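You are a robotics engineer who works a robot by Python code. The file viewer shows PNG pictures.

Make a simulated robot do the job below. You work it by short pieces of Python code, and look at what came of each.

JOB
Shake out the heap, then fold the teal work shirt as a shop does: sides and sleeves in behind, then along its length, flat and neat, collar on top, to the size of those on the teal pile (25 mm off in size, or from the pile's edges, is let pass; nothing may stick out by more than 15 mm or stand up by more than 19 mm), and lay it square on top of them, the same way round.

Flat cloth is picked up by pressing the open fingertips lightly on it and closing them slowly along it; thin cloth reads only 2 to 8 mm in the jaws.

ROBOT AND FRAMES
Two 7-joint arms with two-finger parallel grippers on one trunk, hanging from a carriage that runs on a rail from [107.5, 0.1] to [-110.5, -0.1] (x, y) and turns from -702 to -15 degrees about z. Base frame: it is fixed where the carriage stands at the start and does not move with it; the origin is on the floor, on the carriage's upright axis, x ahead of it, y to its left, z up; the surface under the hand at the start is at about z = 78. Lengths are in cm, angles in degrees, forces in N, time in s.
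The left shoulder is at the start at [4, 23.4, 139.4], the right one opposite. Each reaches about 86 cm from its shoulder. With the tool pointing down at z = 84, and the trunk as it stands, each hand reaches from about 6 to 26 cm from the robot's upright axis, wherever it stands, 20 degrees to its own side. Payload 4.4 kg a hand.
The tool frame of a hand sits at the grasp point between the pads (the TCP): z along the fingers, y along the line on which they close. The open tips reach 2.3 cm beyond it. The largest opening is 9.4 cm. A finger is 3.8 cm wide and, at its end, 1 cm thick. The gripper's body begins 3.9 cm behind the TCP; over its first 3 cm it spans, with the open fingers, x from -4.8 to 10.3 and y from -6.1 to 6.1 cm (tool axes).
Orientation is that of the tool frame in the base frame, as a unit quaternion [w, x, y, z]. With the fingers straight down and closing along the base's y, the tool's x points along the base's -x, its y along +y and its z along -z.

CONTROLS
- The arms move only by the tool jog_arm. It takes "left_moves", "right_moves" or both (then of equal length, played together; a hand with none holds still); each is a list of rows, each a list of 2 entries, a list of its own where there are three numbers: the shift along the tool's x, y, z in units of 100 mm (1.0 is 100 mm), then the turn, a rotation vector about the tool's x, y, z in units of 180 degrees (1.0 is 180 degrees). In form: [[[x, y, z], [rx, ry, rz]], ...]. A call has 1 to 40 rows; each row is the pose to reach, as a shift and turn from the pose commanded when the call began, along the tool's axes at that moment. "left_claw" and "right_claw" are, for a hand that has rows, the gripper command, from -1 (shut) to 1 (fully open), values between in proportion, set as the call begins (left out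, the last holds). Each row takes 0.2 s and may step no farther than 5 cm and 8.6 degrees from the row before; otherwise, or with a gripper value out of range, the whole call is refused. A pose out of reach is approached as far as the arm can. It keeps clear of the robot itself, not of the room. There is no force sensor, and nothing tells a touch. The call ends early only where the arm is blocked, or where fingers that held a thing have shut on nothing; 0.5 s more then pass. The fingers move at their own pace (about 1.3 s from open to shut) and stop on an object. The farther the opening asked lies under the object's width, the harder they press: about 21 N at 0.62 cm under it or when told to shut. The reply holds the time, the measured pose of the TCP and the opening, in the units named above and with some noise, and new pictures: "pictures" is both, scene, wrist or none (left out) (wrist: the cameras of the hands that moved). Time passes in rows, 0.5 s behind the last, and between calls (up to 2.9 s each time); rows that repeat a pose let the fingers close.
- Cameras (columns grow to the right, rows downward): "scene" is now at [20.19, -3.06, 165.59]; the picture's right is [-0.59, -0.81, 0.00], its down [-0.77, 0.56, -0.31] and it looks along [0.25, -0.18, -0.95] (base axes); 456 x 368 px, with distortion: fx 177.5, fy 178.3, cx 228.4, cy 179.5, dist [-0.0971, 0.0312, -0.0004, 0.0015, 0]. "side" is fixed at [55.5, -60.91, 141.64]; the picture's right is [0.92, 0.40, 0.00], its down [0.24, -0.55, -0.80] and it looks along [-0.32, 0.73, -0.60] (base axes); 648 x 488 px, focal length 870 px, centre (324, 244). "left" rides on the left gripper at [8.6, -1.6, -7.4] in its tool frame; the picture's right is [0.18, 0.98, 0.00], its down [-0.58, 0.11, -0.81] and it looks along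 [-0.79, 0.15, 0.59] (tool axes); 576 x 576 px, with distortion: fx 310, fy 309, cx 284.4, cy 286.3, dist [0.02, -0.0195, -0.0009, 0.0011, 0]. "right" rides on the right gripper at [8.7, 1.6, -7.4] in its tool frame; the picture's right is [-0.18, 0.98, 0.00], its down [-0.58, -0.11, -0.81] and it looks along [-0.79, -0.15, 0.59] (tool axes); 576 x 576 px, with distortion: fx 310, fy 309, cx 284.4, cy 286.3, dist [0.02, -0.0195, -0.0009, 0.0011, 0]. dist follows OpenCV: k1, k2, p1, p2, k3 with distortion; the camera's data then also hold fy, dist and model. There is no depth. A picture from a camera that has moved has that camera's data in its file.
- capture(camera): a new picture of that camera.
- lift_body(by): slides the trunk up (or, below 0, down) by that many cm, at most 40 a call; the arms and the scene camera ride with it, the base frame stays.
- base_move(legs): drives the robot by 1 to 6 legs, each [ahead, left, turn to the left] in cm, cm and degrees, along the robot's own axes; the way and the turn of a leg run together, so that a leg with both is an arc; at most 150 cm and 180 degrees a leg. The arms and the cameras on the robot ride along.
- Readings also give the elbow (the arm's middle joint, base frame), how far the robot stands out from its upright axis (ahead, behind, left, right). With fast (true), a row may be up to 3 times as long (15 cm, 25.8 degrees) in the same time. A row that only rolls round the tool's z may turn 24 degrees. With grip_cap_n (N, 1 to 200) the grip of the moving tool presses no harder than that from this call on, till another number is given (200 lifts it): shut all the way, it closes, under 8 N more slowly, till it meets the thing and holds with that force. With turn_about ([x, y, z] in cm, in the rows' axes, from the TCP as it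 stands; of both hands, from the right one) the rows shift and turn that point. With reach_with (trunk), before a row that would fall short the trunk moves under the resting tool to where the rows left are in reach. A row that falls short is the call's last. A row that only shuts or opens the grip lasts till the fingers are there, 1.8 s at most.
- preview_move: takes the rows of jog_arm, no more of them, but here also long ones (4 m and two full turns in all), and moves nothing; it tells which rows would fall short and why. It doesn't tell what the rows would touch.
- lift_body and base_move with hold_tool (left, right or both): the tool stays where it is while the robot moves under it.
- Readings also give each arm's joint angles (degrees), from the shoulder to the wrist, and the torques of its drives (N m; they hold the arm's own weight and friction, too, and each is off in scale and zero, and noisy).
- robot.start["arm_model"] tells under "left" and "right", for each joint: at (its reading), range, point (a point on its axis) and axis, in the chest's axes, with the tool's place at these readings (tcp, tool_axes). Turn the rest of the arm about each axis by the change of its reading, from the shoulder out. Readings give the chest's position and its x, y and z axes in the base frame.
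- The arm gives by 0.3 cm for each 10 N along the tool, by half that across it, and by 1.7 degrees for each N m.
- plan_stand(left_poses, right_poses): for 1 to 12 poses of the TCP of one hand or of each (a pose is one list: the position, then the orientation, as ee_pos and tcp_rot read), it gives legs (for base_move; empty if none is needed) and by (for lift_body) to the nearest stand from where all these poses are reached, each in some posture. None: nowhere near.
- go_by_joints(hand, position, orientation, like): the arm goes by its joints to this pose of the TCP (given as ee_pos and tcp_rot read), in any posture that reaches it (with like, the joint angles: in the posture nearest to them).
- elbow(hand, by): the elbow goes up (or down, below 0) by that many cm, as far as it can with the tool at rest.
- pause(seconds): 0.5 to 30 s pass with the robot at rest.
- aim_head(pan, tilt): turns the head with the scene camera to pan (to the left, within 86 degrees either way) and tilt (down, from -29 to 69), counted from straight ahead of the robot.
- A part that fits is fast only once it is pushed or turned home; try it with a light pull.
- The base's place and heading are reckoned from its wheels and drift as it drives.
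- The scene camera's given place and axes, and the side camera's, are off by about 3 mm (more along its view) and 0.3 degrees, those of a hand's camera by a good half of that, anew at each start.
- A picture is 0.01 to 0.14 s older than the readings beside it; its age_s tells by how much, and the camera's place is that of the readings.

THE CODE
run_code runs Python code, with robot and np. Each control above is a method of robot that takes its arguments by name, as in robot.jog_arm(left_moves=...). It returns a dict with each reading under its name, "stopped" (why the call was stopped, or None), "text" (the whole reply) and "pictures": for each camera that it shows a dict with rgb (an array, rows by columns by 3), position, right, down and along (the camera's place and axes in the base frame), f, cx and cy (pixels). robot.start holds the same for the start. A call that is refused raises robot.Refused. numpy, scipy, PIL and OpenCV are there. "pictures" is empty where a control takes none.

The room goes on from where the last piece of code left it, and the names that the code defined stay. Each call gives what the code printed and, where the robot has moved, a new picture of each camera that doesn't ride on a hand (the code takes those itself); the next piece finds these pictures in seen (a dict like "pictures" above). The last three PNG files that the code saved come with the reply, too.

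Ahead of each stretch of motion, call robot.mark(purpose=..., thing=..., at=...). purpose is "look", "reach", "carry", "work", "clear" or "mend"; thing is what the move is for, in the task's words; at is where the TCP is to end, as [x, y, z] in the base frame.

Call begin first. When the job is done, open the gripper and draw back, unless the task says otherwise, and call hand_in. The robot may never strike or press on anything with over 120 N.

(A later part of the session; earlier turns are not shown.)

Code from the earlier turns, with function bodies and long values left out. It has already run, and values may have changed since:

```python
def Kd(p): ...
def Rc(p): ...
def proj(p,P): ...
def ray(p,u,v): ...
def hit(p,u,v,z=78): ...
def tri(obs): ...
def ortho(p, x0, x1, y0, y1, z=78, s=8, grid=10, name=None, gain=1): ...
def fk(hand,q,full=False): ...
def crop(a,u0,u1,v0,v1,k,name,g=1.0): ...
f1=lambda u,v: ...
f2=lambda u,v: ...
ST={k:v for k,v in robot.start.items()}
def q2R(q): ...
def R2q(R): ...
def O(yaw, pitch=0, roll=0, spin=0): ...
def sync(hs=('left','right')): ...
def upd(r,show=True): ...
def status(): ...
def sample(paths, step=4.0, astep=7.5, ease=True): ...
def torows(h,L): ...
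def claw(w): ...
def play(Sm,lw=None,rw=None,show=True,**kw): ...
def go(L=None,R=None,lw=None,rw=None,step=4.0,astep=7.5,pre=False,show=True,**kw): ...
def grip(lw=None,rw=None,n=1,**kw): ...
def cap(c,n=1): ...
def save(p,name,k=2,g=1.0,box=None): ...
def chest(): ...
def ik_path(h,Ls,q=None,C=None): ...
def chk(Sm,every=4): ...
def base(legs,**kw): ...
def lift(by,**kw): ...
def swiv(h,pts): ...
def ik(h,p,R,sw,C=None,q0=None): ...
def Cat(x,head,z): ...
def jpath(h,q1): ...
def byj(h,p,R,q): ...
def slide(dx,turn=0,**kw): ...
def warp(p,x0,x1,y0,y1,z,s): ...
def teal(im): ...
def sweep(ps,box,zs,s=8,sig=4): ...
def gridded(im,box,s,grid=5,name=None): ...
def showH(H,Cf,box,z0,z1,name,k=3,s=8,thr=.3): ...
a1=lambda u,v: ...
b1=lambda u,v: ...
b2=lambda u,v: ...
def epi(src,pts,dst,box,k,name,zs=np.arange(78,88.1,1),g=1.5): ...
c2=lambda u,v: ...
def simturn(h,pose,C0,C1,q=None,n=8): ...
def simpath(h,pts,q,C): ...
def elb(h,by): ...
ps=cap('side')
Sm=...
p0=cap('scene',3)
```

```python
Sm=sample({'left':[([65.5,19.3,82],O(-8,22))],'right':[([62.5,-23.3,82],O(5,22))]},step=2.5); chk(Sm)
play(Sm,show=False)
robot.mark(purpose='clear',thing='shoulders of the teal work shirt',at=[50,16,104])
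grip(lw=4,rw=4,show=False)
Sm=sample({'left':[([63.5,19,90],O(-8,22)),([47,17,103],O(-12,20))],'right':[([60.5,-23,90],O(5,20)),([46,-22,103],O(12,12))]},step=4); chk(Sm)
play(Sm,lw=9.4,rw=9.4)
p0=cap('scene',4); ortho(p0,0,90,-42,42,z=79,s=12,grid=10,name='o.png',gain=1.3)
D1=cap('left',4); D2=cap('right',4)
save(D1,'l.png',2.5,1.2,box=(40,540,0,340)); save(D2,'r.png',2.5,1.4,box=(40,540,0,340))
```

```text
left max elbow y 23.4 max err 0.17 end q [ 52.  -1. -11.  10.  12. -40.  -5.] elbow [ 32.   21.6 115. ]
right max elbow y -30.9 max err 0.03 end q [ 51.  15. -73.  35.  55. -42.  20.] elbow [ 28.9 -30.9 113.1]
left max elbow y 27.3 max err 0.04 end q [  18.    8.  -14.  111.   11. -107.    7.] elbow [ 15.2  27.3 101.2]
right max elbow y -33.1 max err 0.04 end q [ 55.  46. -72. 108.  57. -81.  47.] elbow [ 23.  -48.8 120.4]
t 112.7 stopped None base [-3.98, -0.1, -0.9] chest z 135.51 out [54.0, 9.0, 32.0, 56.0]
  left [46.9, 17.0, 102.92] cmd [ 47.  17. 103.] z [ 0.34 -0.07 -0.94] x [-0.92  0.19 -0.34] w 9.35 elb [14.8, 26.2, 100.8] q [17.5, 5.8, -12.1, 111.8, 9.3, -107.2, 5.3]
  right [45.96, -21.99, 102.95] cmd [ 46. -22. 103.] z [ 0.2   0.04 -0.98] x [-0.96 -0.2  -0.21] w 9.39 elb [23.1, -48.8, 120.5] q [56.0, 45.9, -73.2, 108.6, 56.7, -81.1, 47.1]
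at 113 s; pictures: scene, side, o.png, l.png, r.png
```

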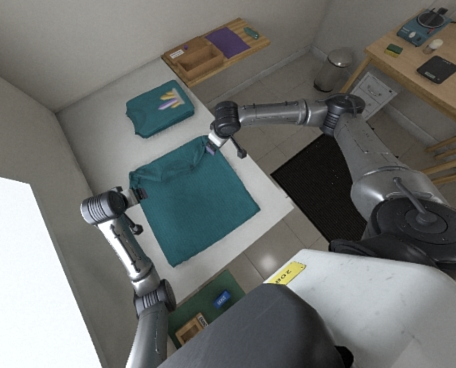

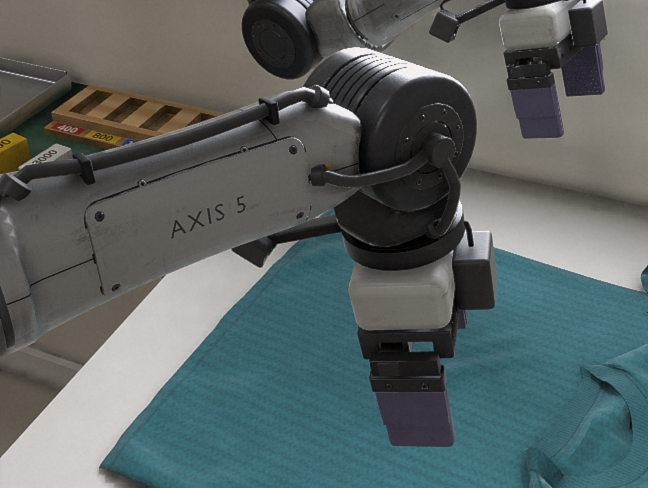

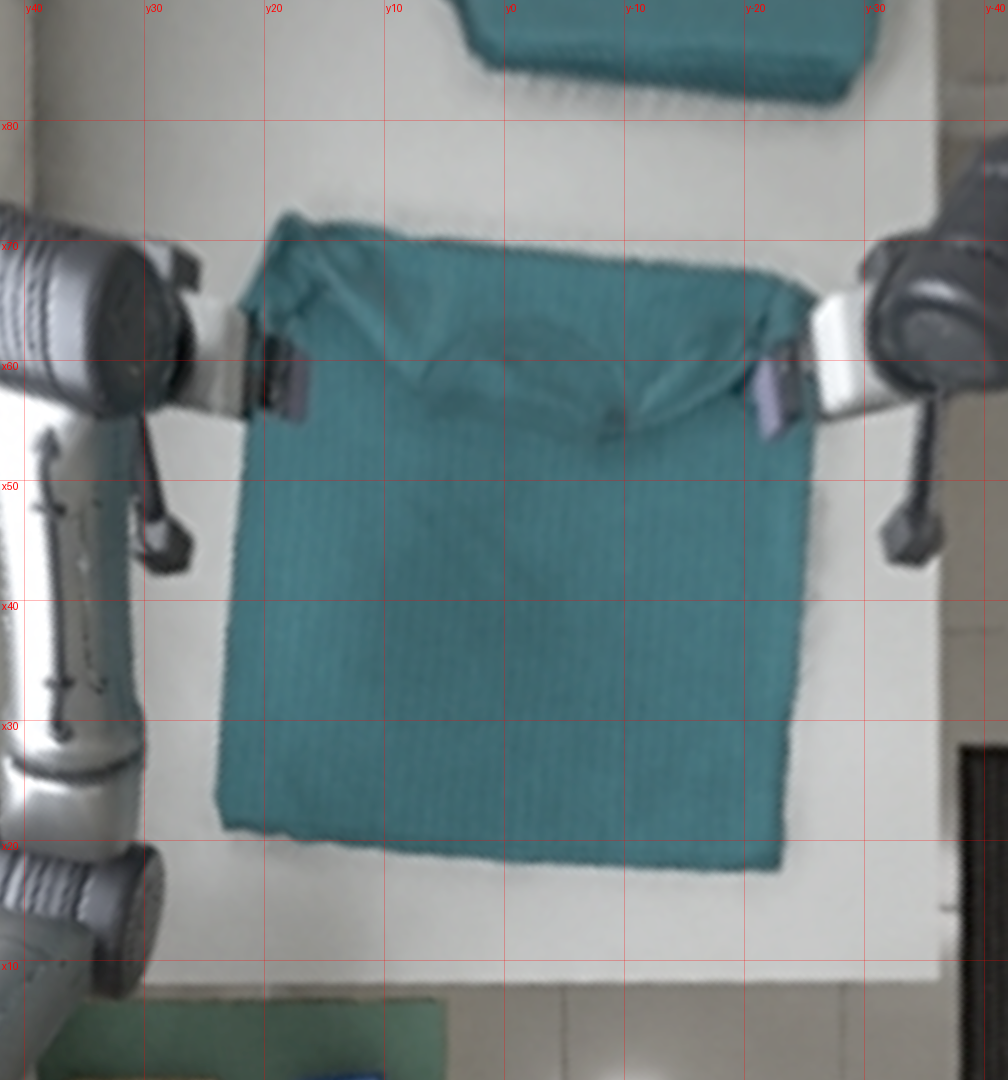

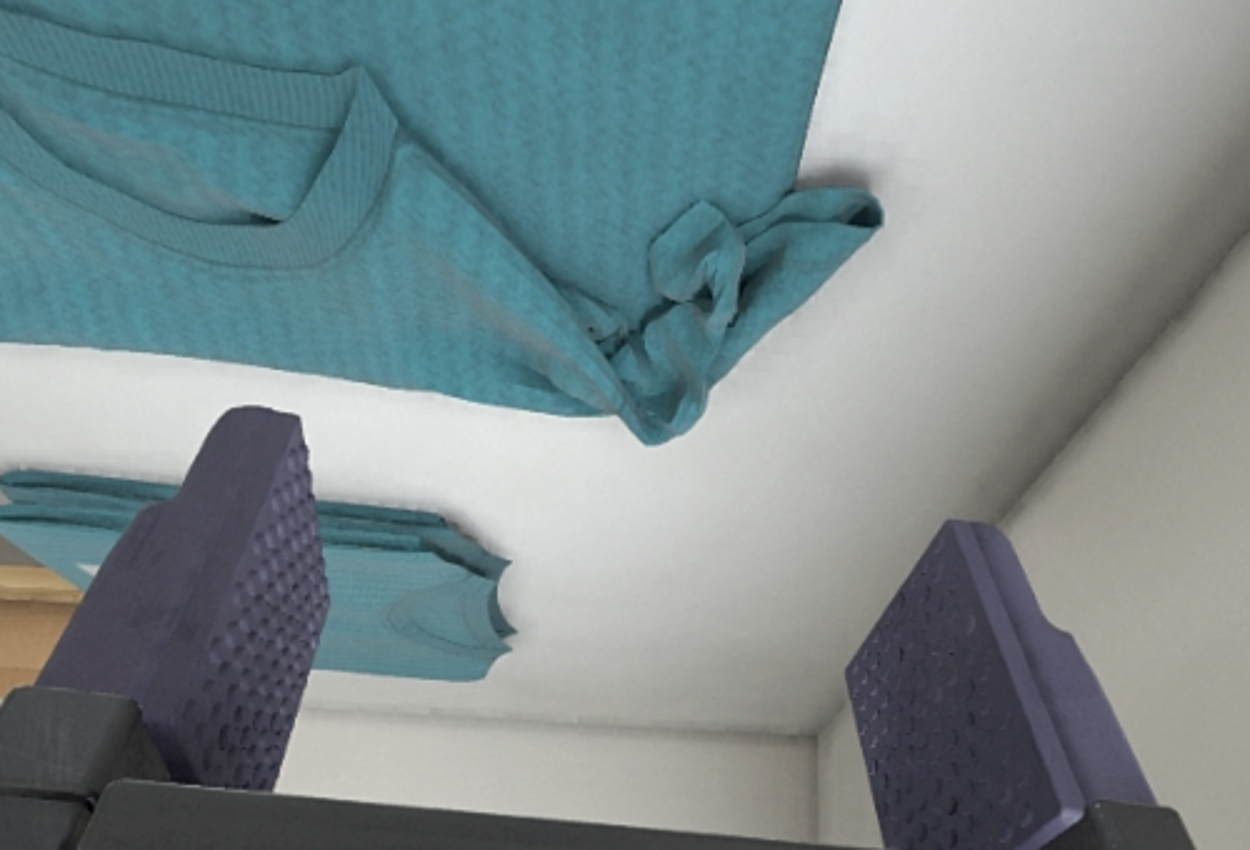

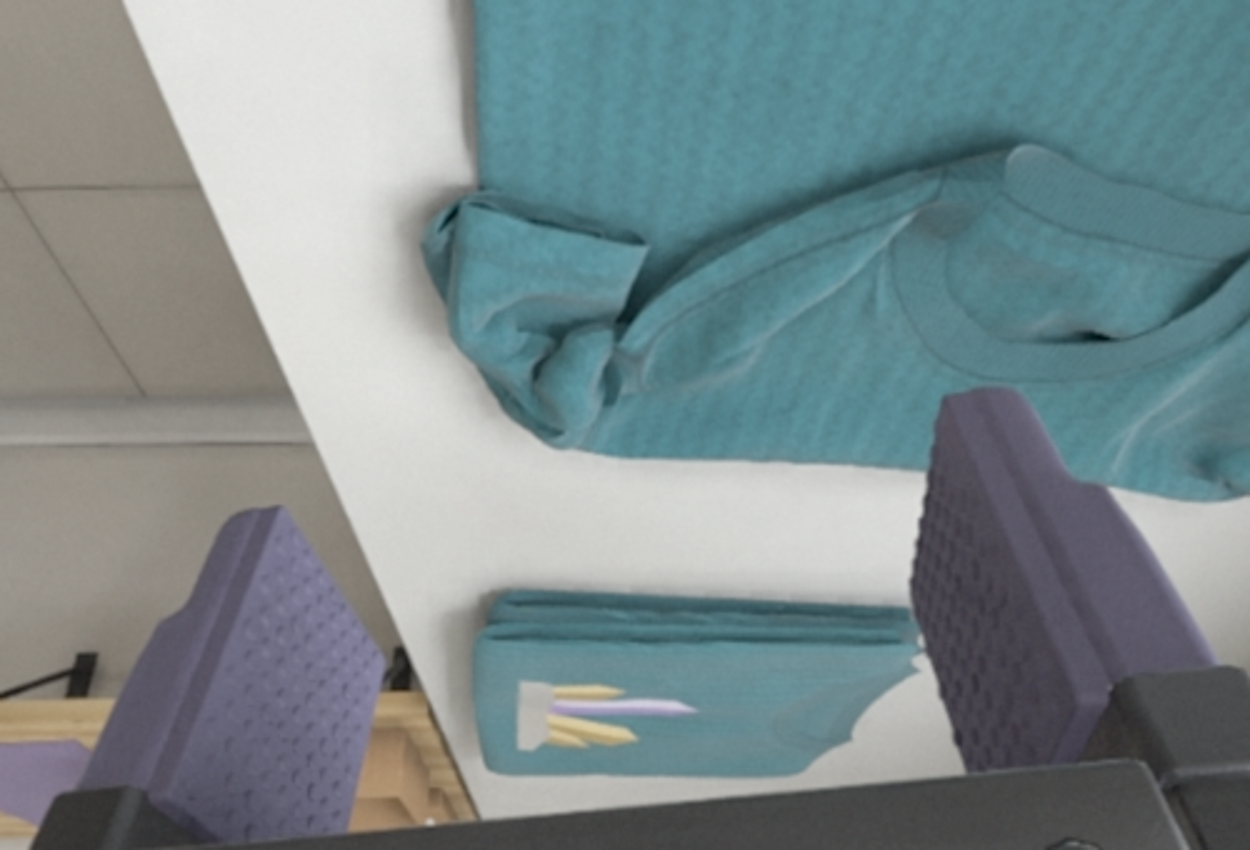

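```python
D3=cap('side',4); ortho(D3,5,65,-30,32,z=78.5,s=16,grid=5,name='o.png',gain=1.3)
ortho(D1,45,85,-12,32,z=79,s=24,grid=5,name='o1.png',gain=1.1)
ortho(D2,45,85,-36,8,z=79,s=24,grid=5,name='o2.png',gain=1.2)
```

```text
at 113 s; pictures: o.png, o1.png, o2.png
```

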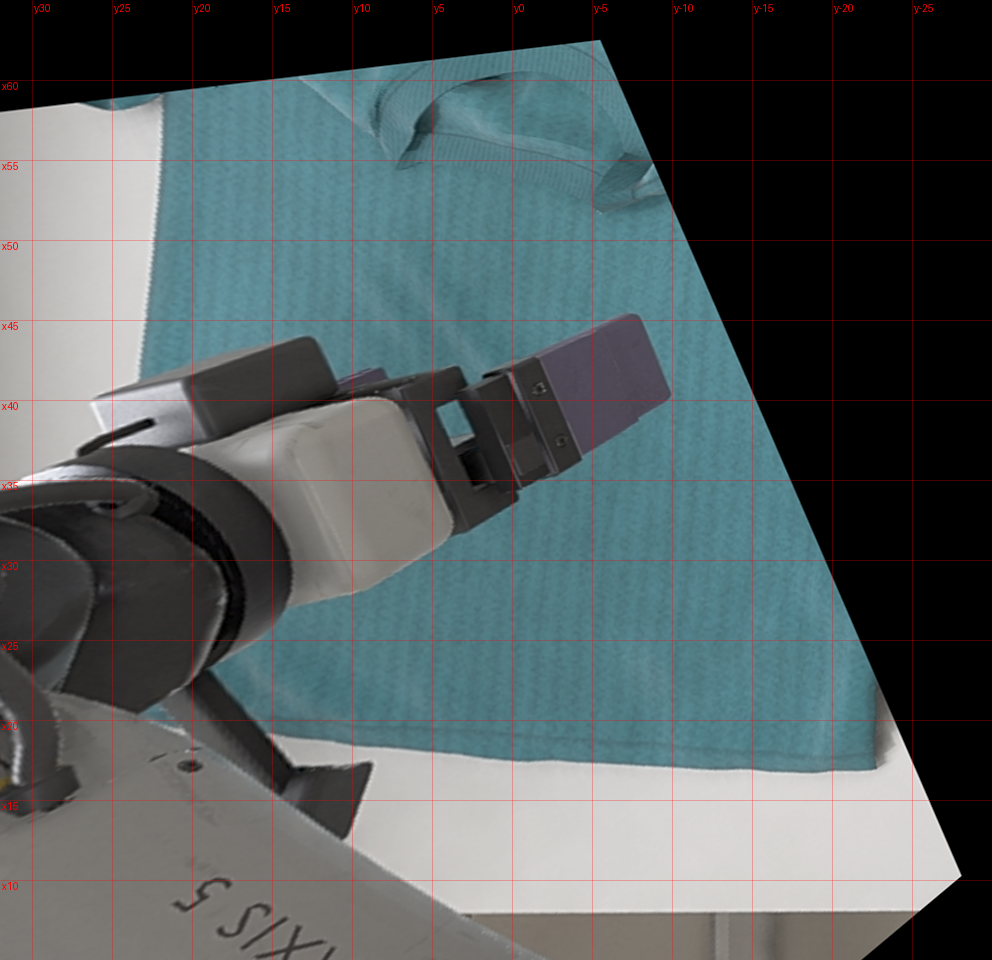

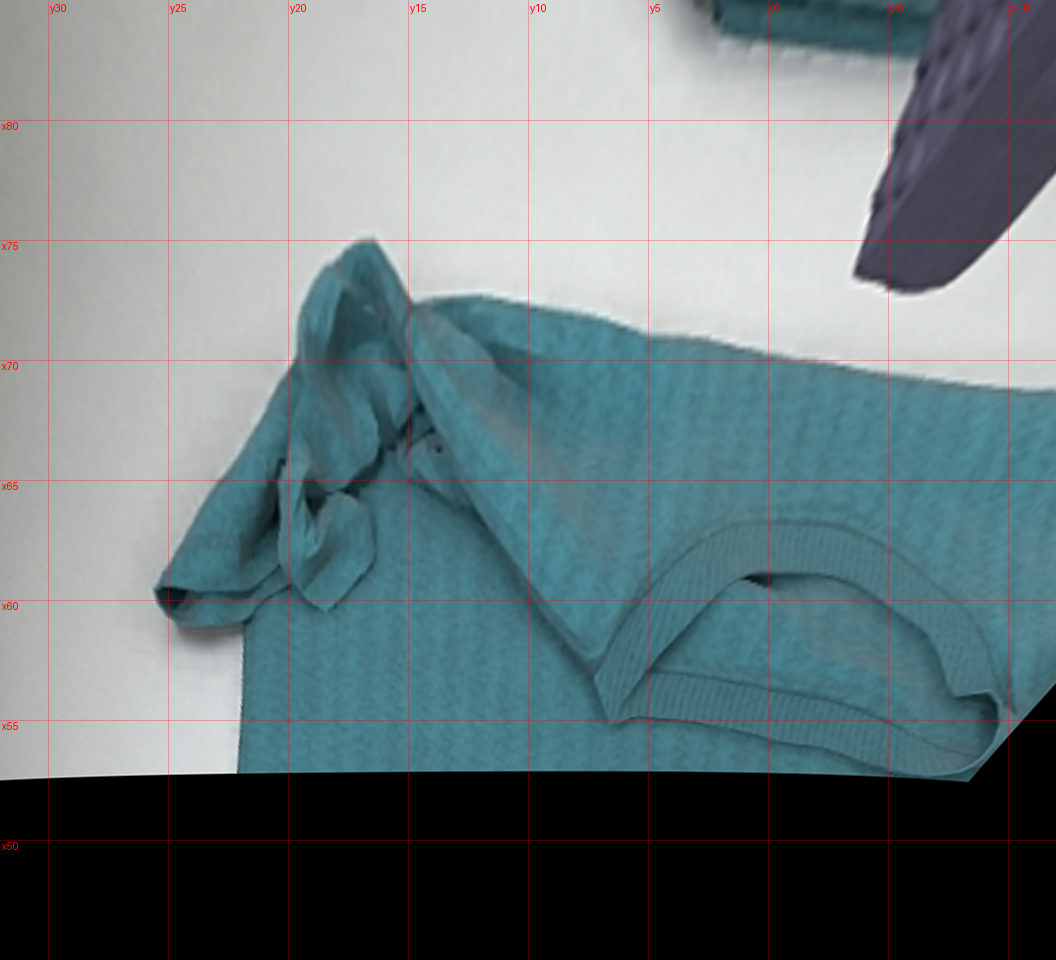

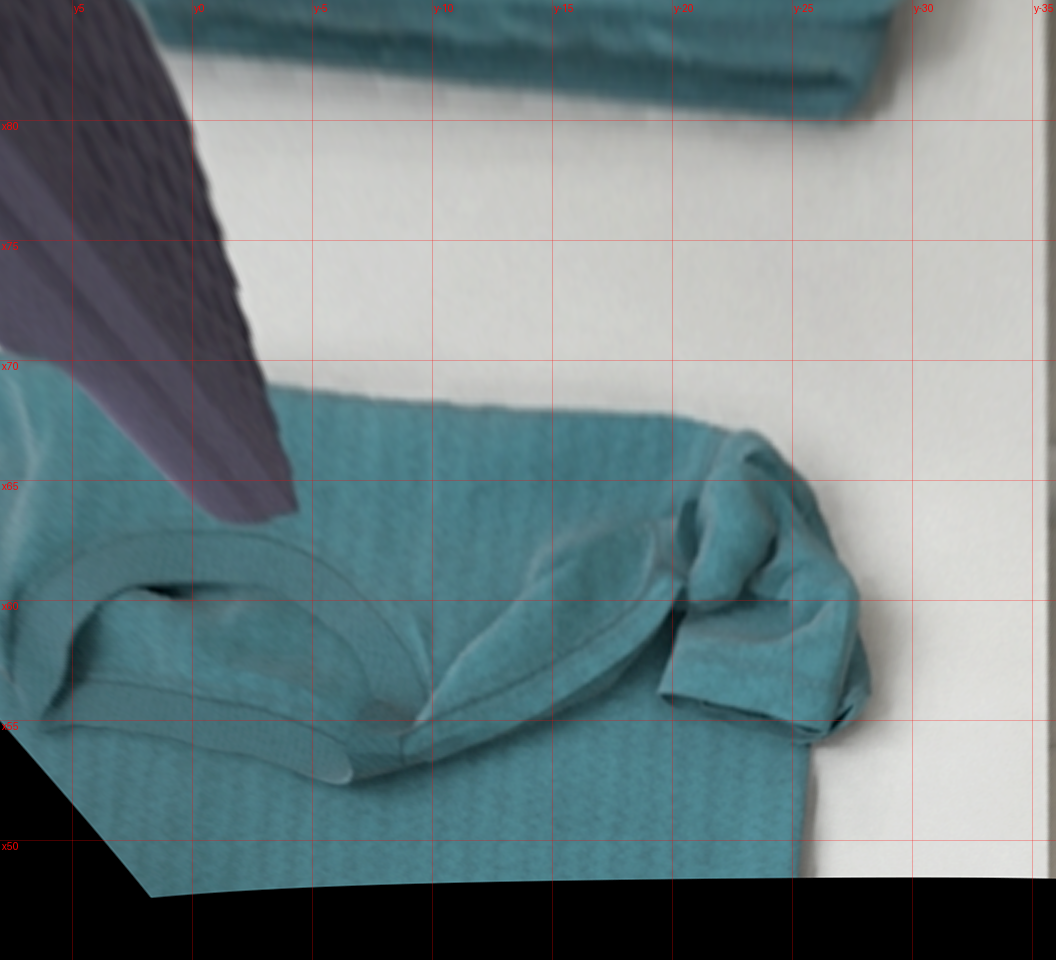

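```python
robot.mark(purpose='reach',thing='hem corners of the teal work shirt',at=[17,20,89])
slide(-14)
Sm=sample({'left':[([18,20,89],O(0,10))],'right':[([15,-19.5,89],O(0,5))]},step=4); chk(Sm)
play(Sm,lw=5,rw=5)
E1=cap('left',3); E2=cap('right',3); E3=cap('side',3)
save(E1,'l.png',2.2,1.2,box=(40,540,0,340)); save(E2,'r.png',2.2,1.4,box=(40,540,0,340))
ortho(E1,12,40,5,32,z=78.4,s=30,grid=5,name='o1.png',gain=1.1)
```

```text
t 114.5 stopped None base [-17.35, 0.39, -1.0] chest z 135.51 out [54.0, 9.0, 32.0, 56.0]
  left [32.95, 17.03, 102.97] cmd [ 33.  17. 103.] z [ 0.34 -0.07 -0.94] x [-0.92  0.19 -0.34] w 9.35 elb [0.9, 26.2, 100.9] q [17.6, 5.8, -12.0, 111.6, 9.4, -107.3, 5.2]
  right [31.92, -21.98, 102.99] cmd [ 31.9 -22.  103. ] z [ 0.2   0.04 -0.98] x [-0.96 -0.2  -0.21] w 9.39 elb [9.0, -48.8, 120.5] q [56.0, 46.0, -73.2, 108.7, 56.7, -81.1, 47.0]
left max elbow y 27.5 max err 0.03 end q [ -9.   7. -10. 117.   3. -98.  14.] elbow [-15.9  27.5  98.2]
right max elbow y -49.0 max err 0.04 end q [ 36.  47. -82. 118.  38. -78.  73.] elbow [  1.9 -49.  113.1]
t 116.3 stopped None base [-17.39, 0.39, -1.0] chest z 135.56 out [39.0, 9.0, 34.0, 56.0]
  left [17.94, 20.01, 89.04] cmd [18. 20. 89.] z [ 0.17  0.   -0.98] x [-0.98  0.   -0.17] w 5.02 elb [-16.0, 27.6, 98.3] q [-8.8, 7.2, -10.3, 117.3, 3.3, -97.6, 13.7]
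  right [14.89, -19.49, 88.99] cmd [ 15.  -19.5  89. ] z [ 0.09  0.   -1.  ] x [-1.    0.   -0.09] w 4.98 elb [1.6, -49.0, 113.1] q [35.3, 46.7, -81.2, 118.4, 37.5, -78.3, 72.8]
at 116 s; pictures: scene, side, l.png, r.png, o1.png
```

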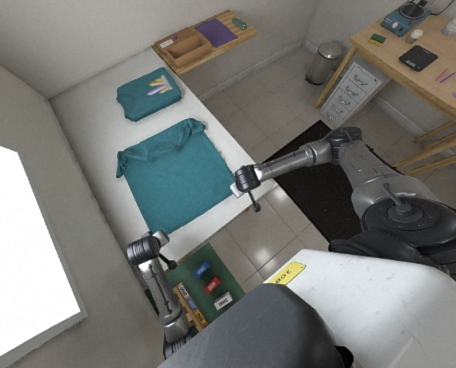

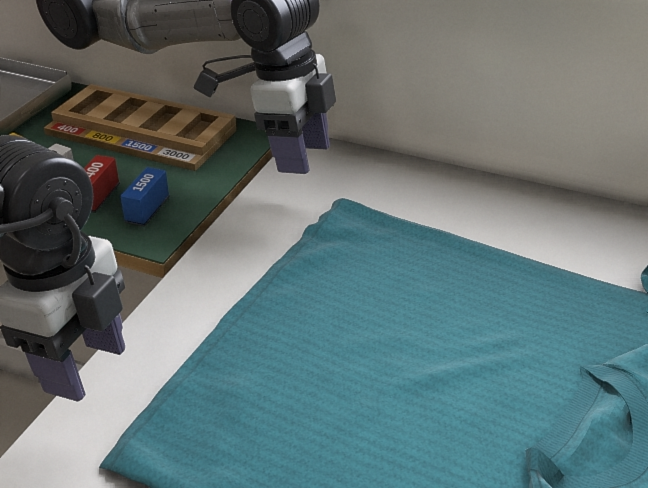

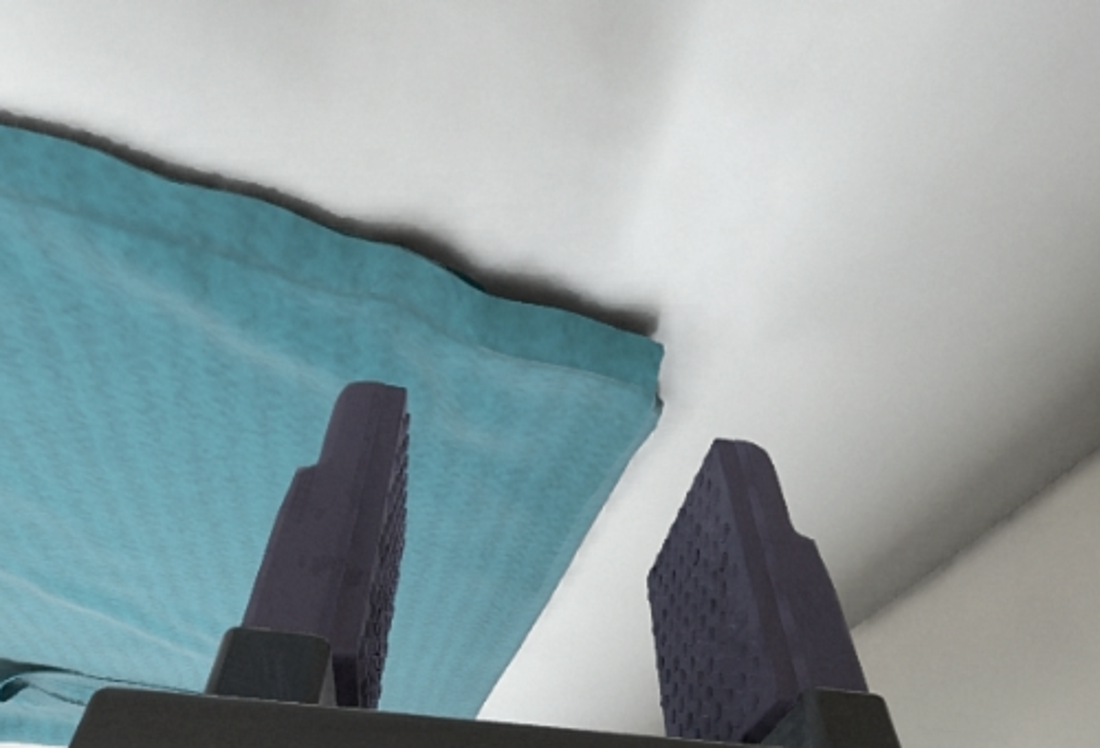

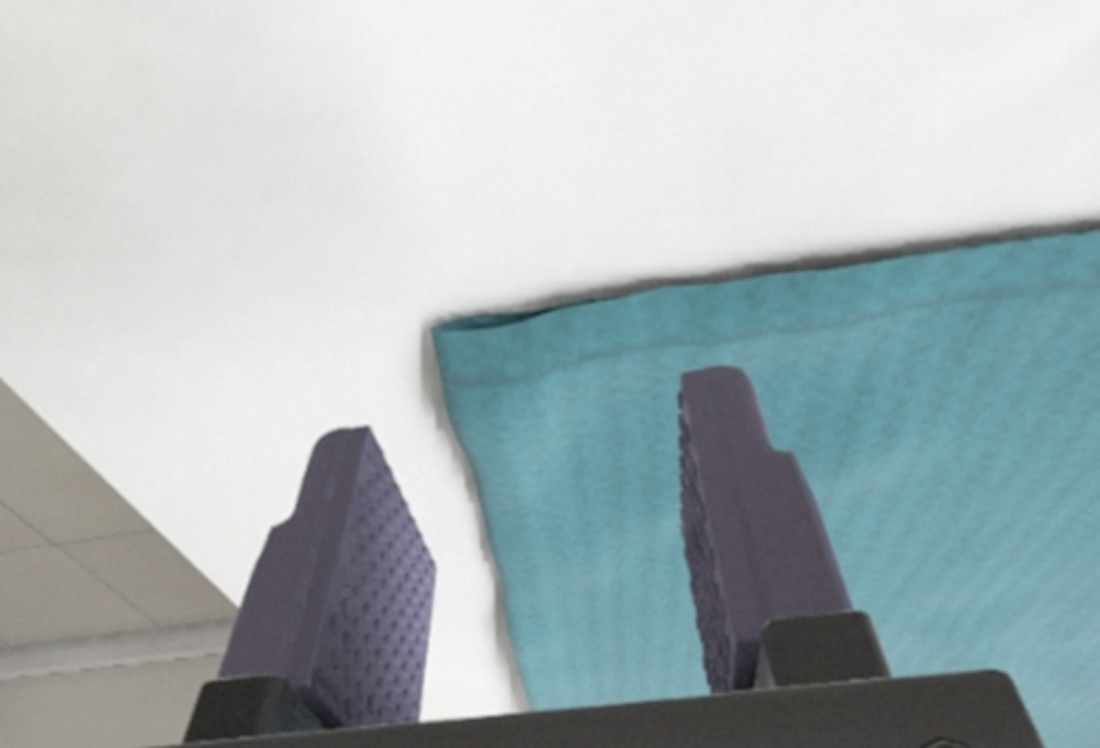

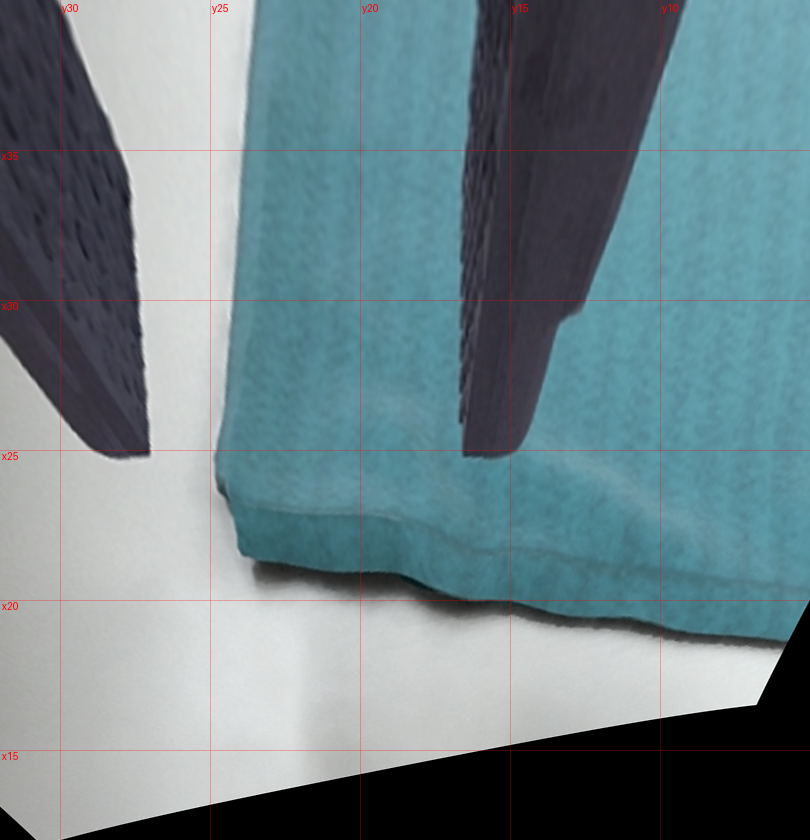

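```python
print(hit(E2,432/2.2+40,325/2.2,78.6).round(1),hit(E1,663/2.2+40,345/2.2,78.8).round(1),tri([(E1,663/2.2+40,345/2.2),(E3,338,199)]),tri([(E2,432/2.2+40,325/2.2),(E3,99,467)]))
robot.mark(purpose='reach',thing='hem corners of the teal work shirt',at=[22.6,22.8,80.3])
Sm=sample({'left':[([22.4,22.8,84],O(-4,0)),([22.6,22.8,80.4],O(-4,0))],'right':[([18.4,-21.4,84],O(-4,0)),([18.6,-21.4,80.4],O(-4,0))]},step=2.5); chk(Sm)
play(Sm)
save(cap('left'),'l.png',2,1.2,box=(40,540,0,340)); save(cap('right'),'r.png',2,1.4,box=(40,540,0,340))
print(ST['left_joint torques'],ST['right_joint torques'])
```

```text
[ 16.8 -22.6  78.6] [21.2 23.8 78.8] (array([20.73608176, 23.71743903, 79.53771454]), [0.14916955287379496, 0.1491695528738055]) (array([ 16.92206448, -22.65134923,  78.3796634 ]), [0.046558550734936796, 0.04655855073493411])
left max elbow y 28.8 max err 0.03 end q [  1.   9.  -9.  92.   9. -92.   7.] elbow [-9.6 28.5 98.5]
right max elbow y -46.1 max err 0.02 end q [ 34.  41. -81.  97.  43. -68.  65.] elbow [  2.5 -46.1 110.7]
t 117.9 stopped None base [-17.39, 0.39, -1.0] chest z 135.57 out [45.0, 9.0, 35.0, 53.0]
  left [22.6, 22.79, 80.63] cmd [22.6 22.8 80.4] z [ 0. -0. -1.] x [-1.    0.07 -0.  ] w 4.98 elb [-9.7, 28.5, 98.5] q [0.9, 8.9, -9.4, 93.0, 9.1, -92.2, 6.7]
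  right [18.69, -21.33, 80.55] cmd [ 18.6 -21.4  80.4] z [-0.01  0.   -1.  ] x [-1.    0.07  0.01] w 4.98 elb [2.6, -46.1, 110.9] q [34.4, 41.1, -81.4, 97.3, 43.8, -68.4, 65.2]
[4.93, 1.74, 0.73, 6.39, -0.12, 0.14, 0.06] [11.43, 5.05, 4.41, 3.24, 0.1, 0.24, -0.21]
at 118 s; pictures: scene, side, l.png, r.png
```

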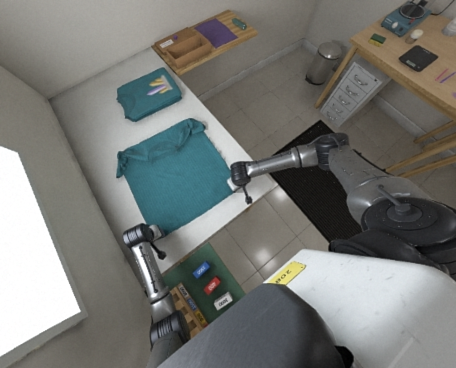

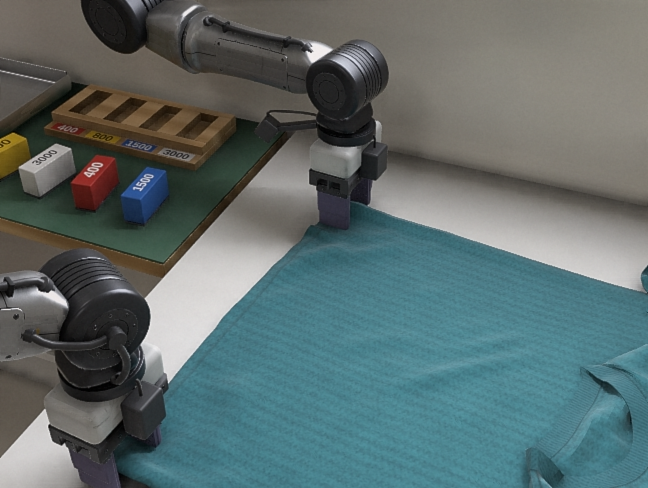

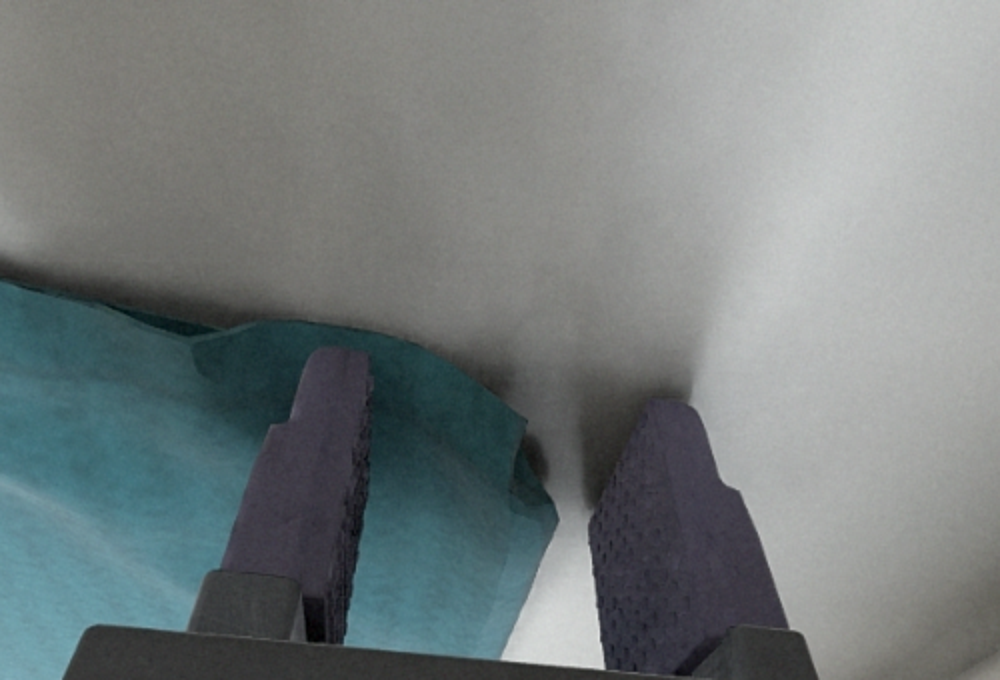

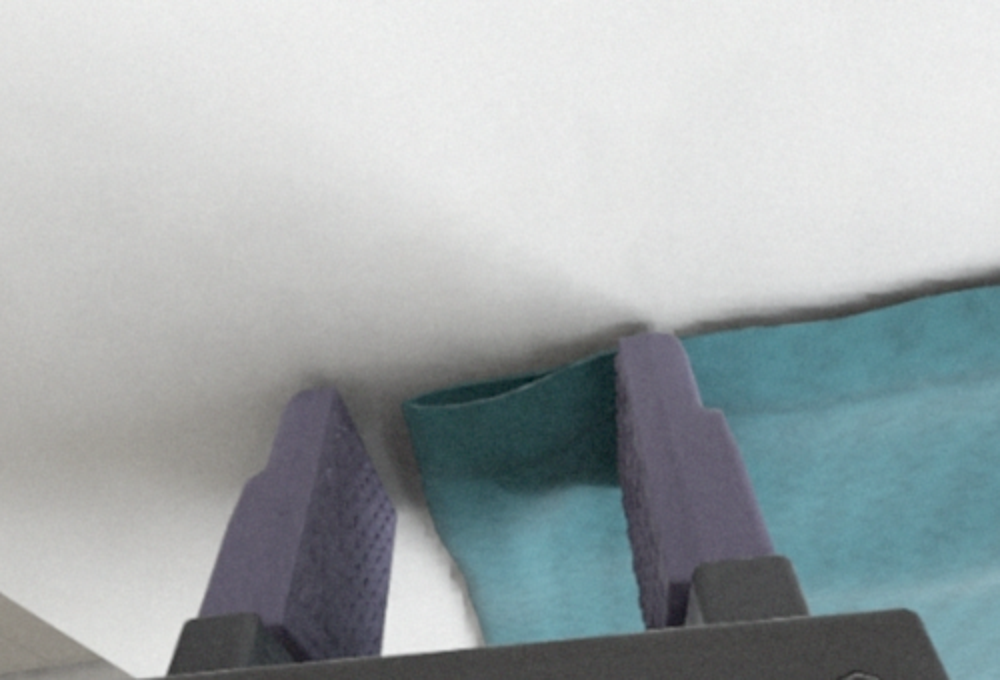

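```python
robot.mark(purpose='work',thing='hem of the teal work shirt: lift it and draw it straight',at=[12,22,81])
grip(lw=0,rw=0)
save(cap('left'),'l0.png',2,1.2,box=(40,540,0,340))
go(L=[([22,22.3,86],O(-2,0)),([20,21.8,93],O(0,10))],R=[([18.3,-21.4,86],O(-2,0)),([18,-22,93],O(0,10))],step=2.5)
save(cap('left'),'l.png',2,1.2,box=(40,540,0,340)); save(cap('right'),'r.png',2,1.4,box=(40,540,0,340))
```

```text
t 119.9 stopped None base [-17.39, 0.39, -1.0] chest z 135.54 out [45.0, 9.0, 35.0, 53.0]
  left [22.63, 22.7, 80.65] cmd [22.6 22.8 80.4] z [ 0.01 -0.   -1.  ] x [-1.    0.07 -0.01] w 0.3 elb [-9.7, 28.5, 98.5] q [0.9, 8.8, -9.5, 93.1, 9.0, -92.0, 6.9]
  right [18.69, -21.24, 80.54] cmd [ 18.6 -21.4  80.4] z [ 0.    0.01 -1.  ] x [-1.    0.07 -0.  ] w 0.34 elb [2.6, -46.1, 110.8] q [34.2, 41.1, -81.3, 97.5, 43.4, -68.2, 65.3]
t 121.8 stopped None base [-17.39, 0.39, -1.0] chest z 135.5 out [41.0, 9.0, 35.0, 58.0]
  left [19.92, 21.79, 92.97] cmd [20.  21.8 93. ] z [ 0.17 -0.   -0.99] x [-0.99 -0.01 -0.17] w 0.3 elb [-13.0, 28.6, 98.3] q [-4.3, 8.7, -8.1, 120.2, 6.5, -104.8, 13.1]
  right [17.95, -21.97, 93.05] cmd [ 18. -22.  93.] z [ 0.17 -0.   -0.99] x [-0.99  0.   -0.17] w 0.34 elb [1.8, -51.1, 115.7] q [38.9, 51.1, -78.8, 121.8, 38.5, -78.5, 71.2]
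at 122 s; pictures: scene, side, l0.png, l.png, r.png
```

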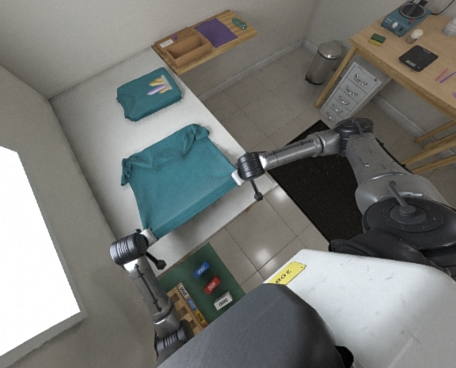

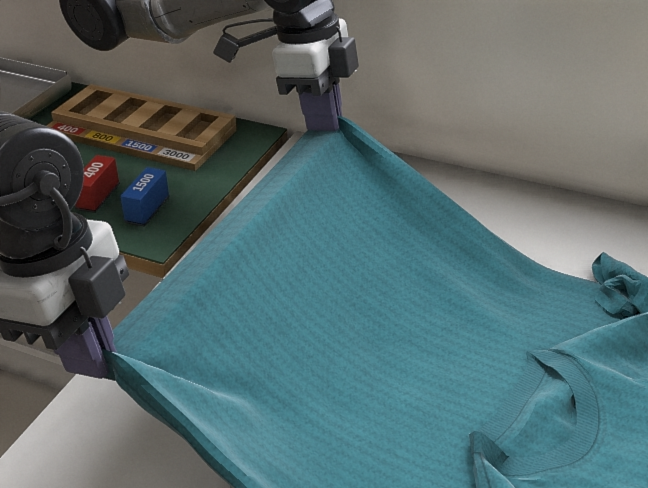

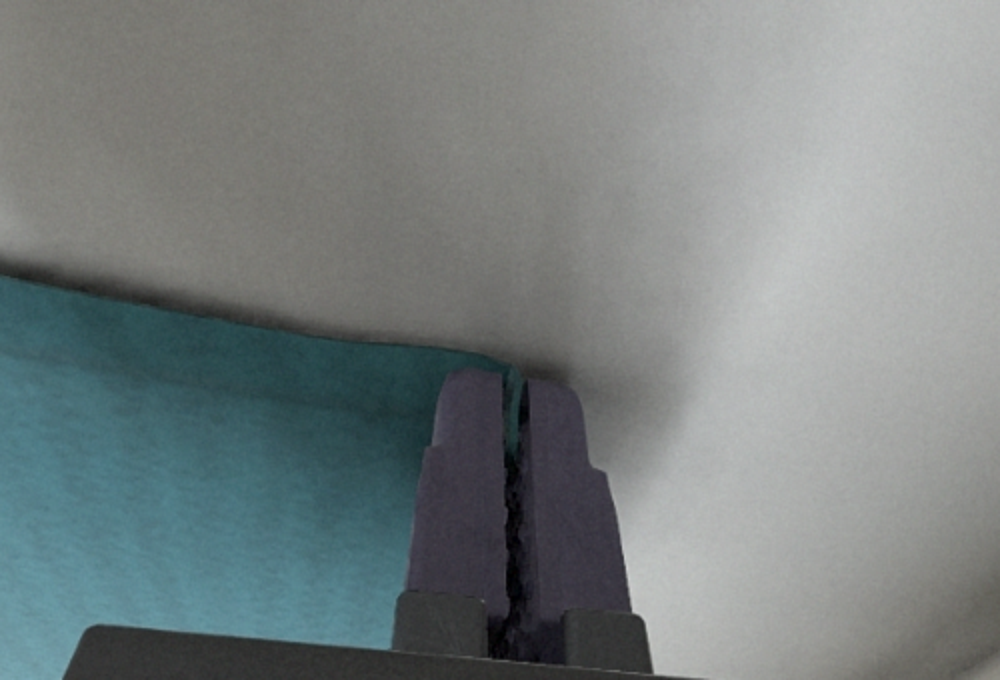

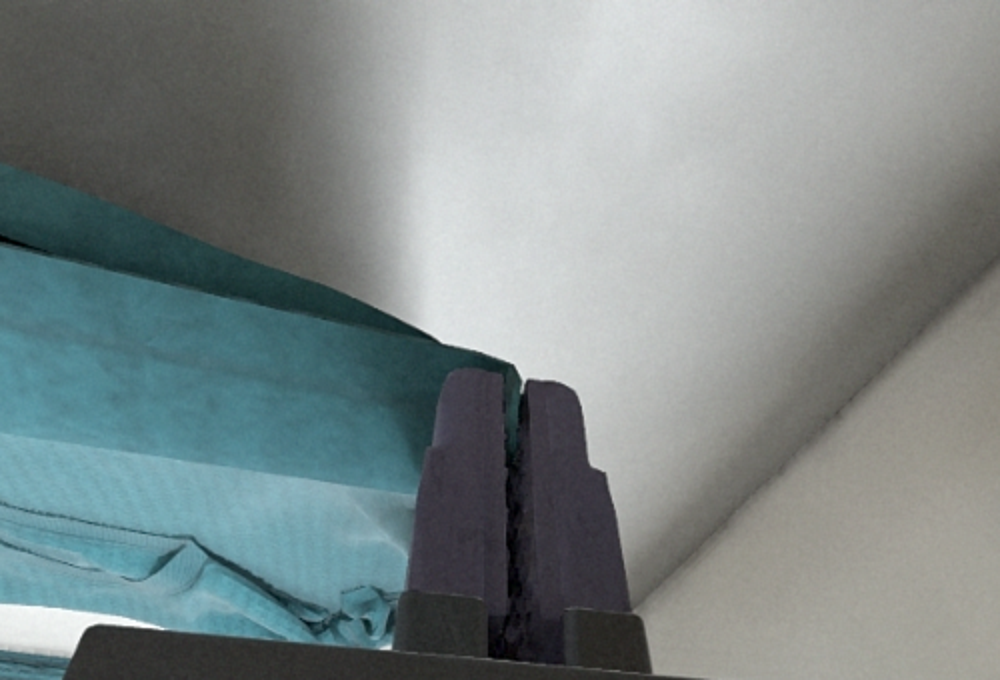

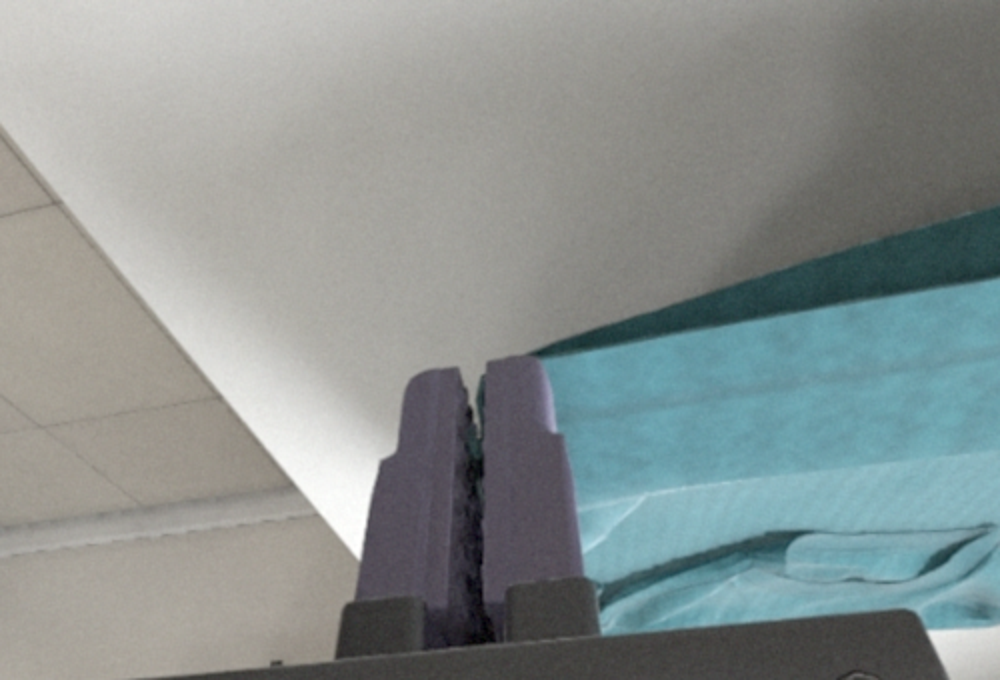

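```python
Sm=sample({'left':[([15.5,21,87],O(0,5)),([13.2,20.7,82.5],O(0,0)),([12.4,20.7,80.9],O(0,0))],'right':[([15.5,-22.8,87],O(0,5)),([13.2,-23.2,82.5],O(0,0)),([12.4,-23.2,80.9],O(0,0))]},step=2.0); chk(Sm)
play(Sm)
p0=cap('scene',4); ortho(p0,0,90,-42,42,z=78.5,s=12,grid=10,name='o.png',gain=1.3)
save(cap('left'),'l.png',2,1.2,box=(40,540,0,340)); save(cap('right'),'r.png',2,1.4,box=(40,540,0,340))
```

```text
left max elbow y 28.6 max err 0.05 end q [-14.   8. -10. 108.   5. -93.  13.] elbow [-19.4  28.   98.7]
right max elbow y -49.3 max err 0.04 end q [ 30.  48. -84. 107.  38. -67.  67.] elbow [ -0.7 -49.3 111.9]
t 124.7 stopped None base [-17.39, 0.39, -1.0] chest z 135.47 out [36.0, 9.0, 34.0, 56.0]
  left [12.31, 20.63, 80.86] cmd [12.4 20.7 80.9] z [ 0. -0. -1.] x [-1.  0. -0.] w 0.3 elb [-19.6, 28.1, 98.7] q [-14.3, 7.9, -10.6, 108.2, 5.0, -92.4, 13.5]
  right [12.3, -23.17, 80.86] cmd [ 12.4 -23.2  80.9] z [ 0.  0. -1.] x [-1.  0. -0.] w 0.34 elb [-0.7, -49.3, 111.8] q [30.2, 47.6, -84.1, 107.2, 37.7, -67.3, 67.7]
at 125 s; pictures: scene, side, o.png, l.png, r.png
```

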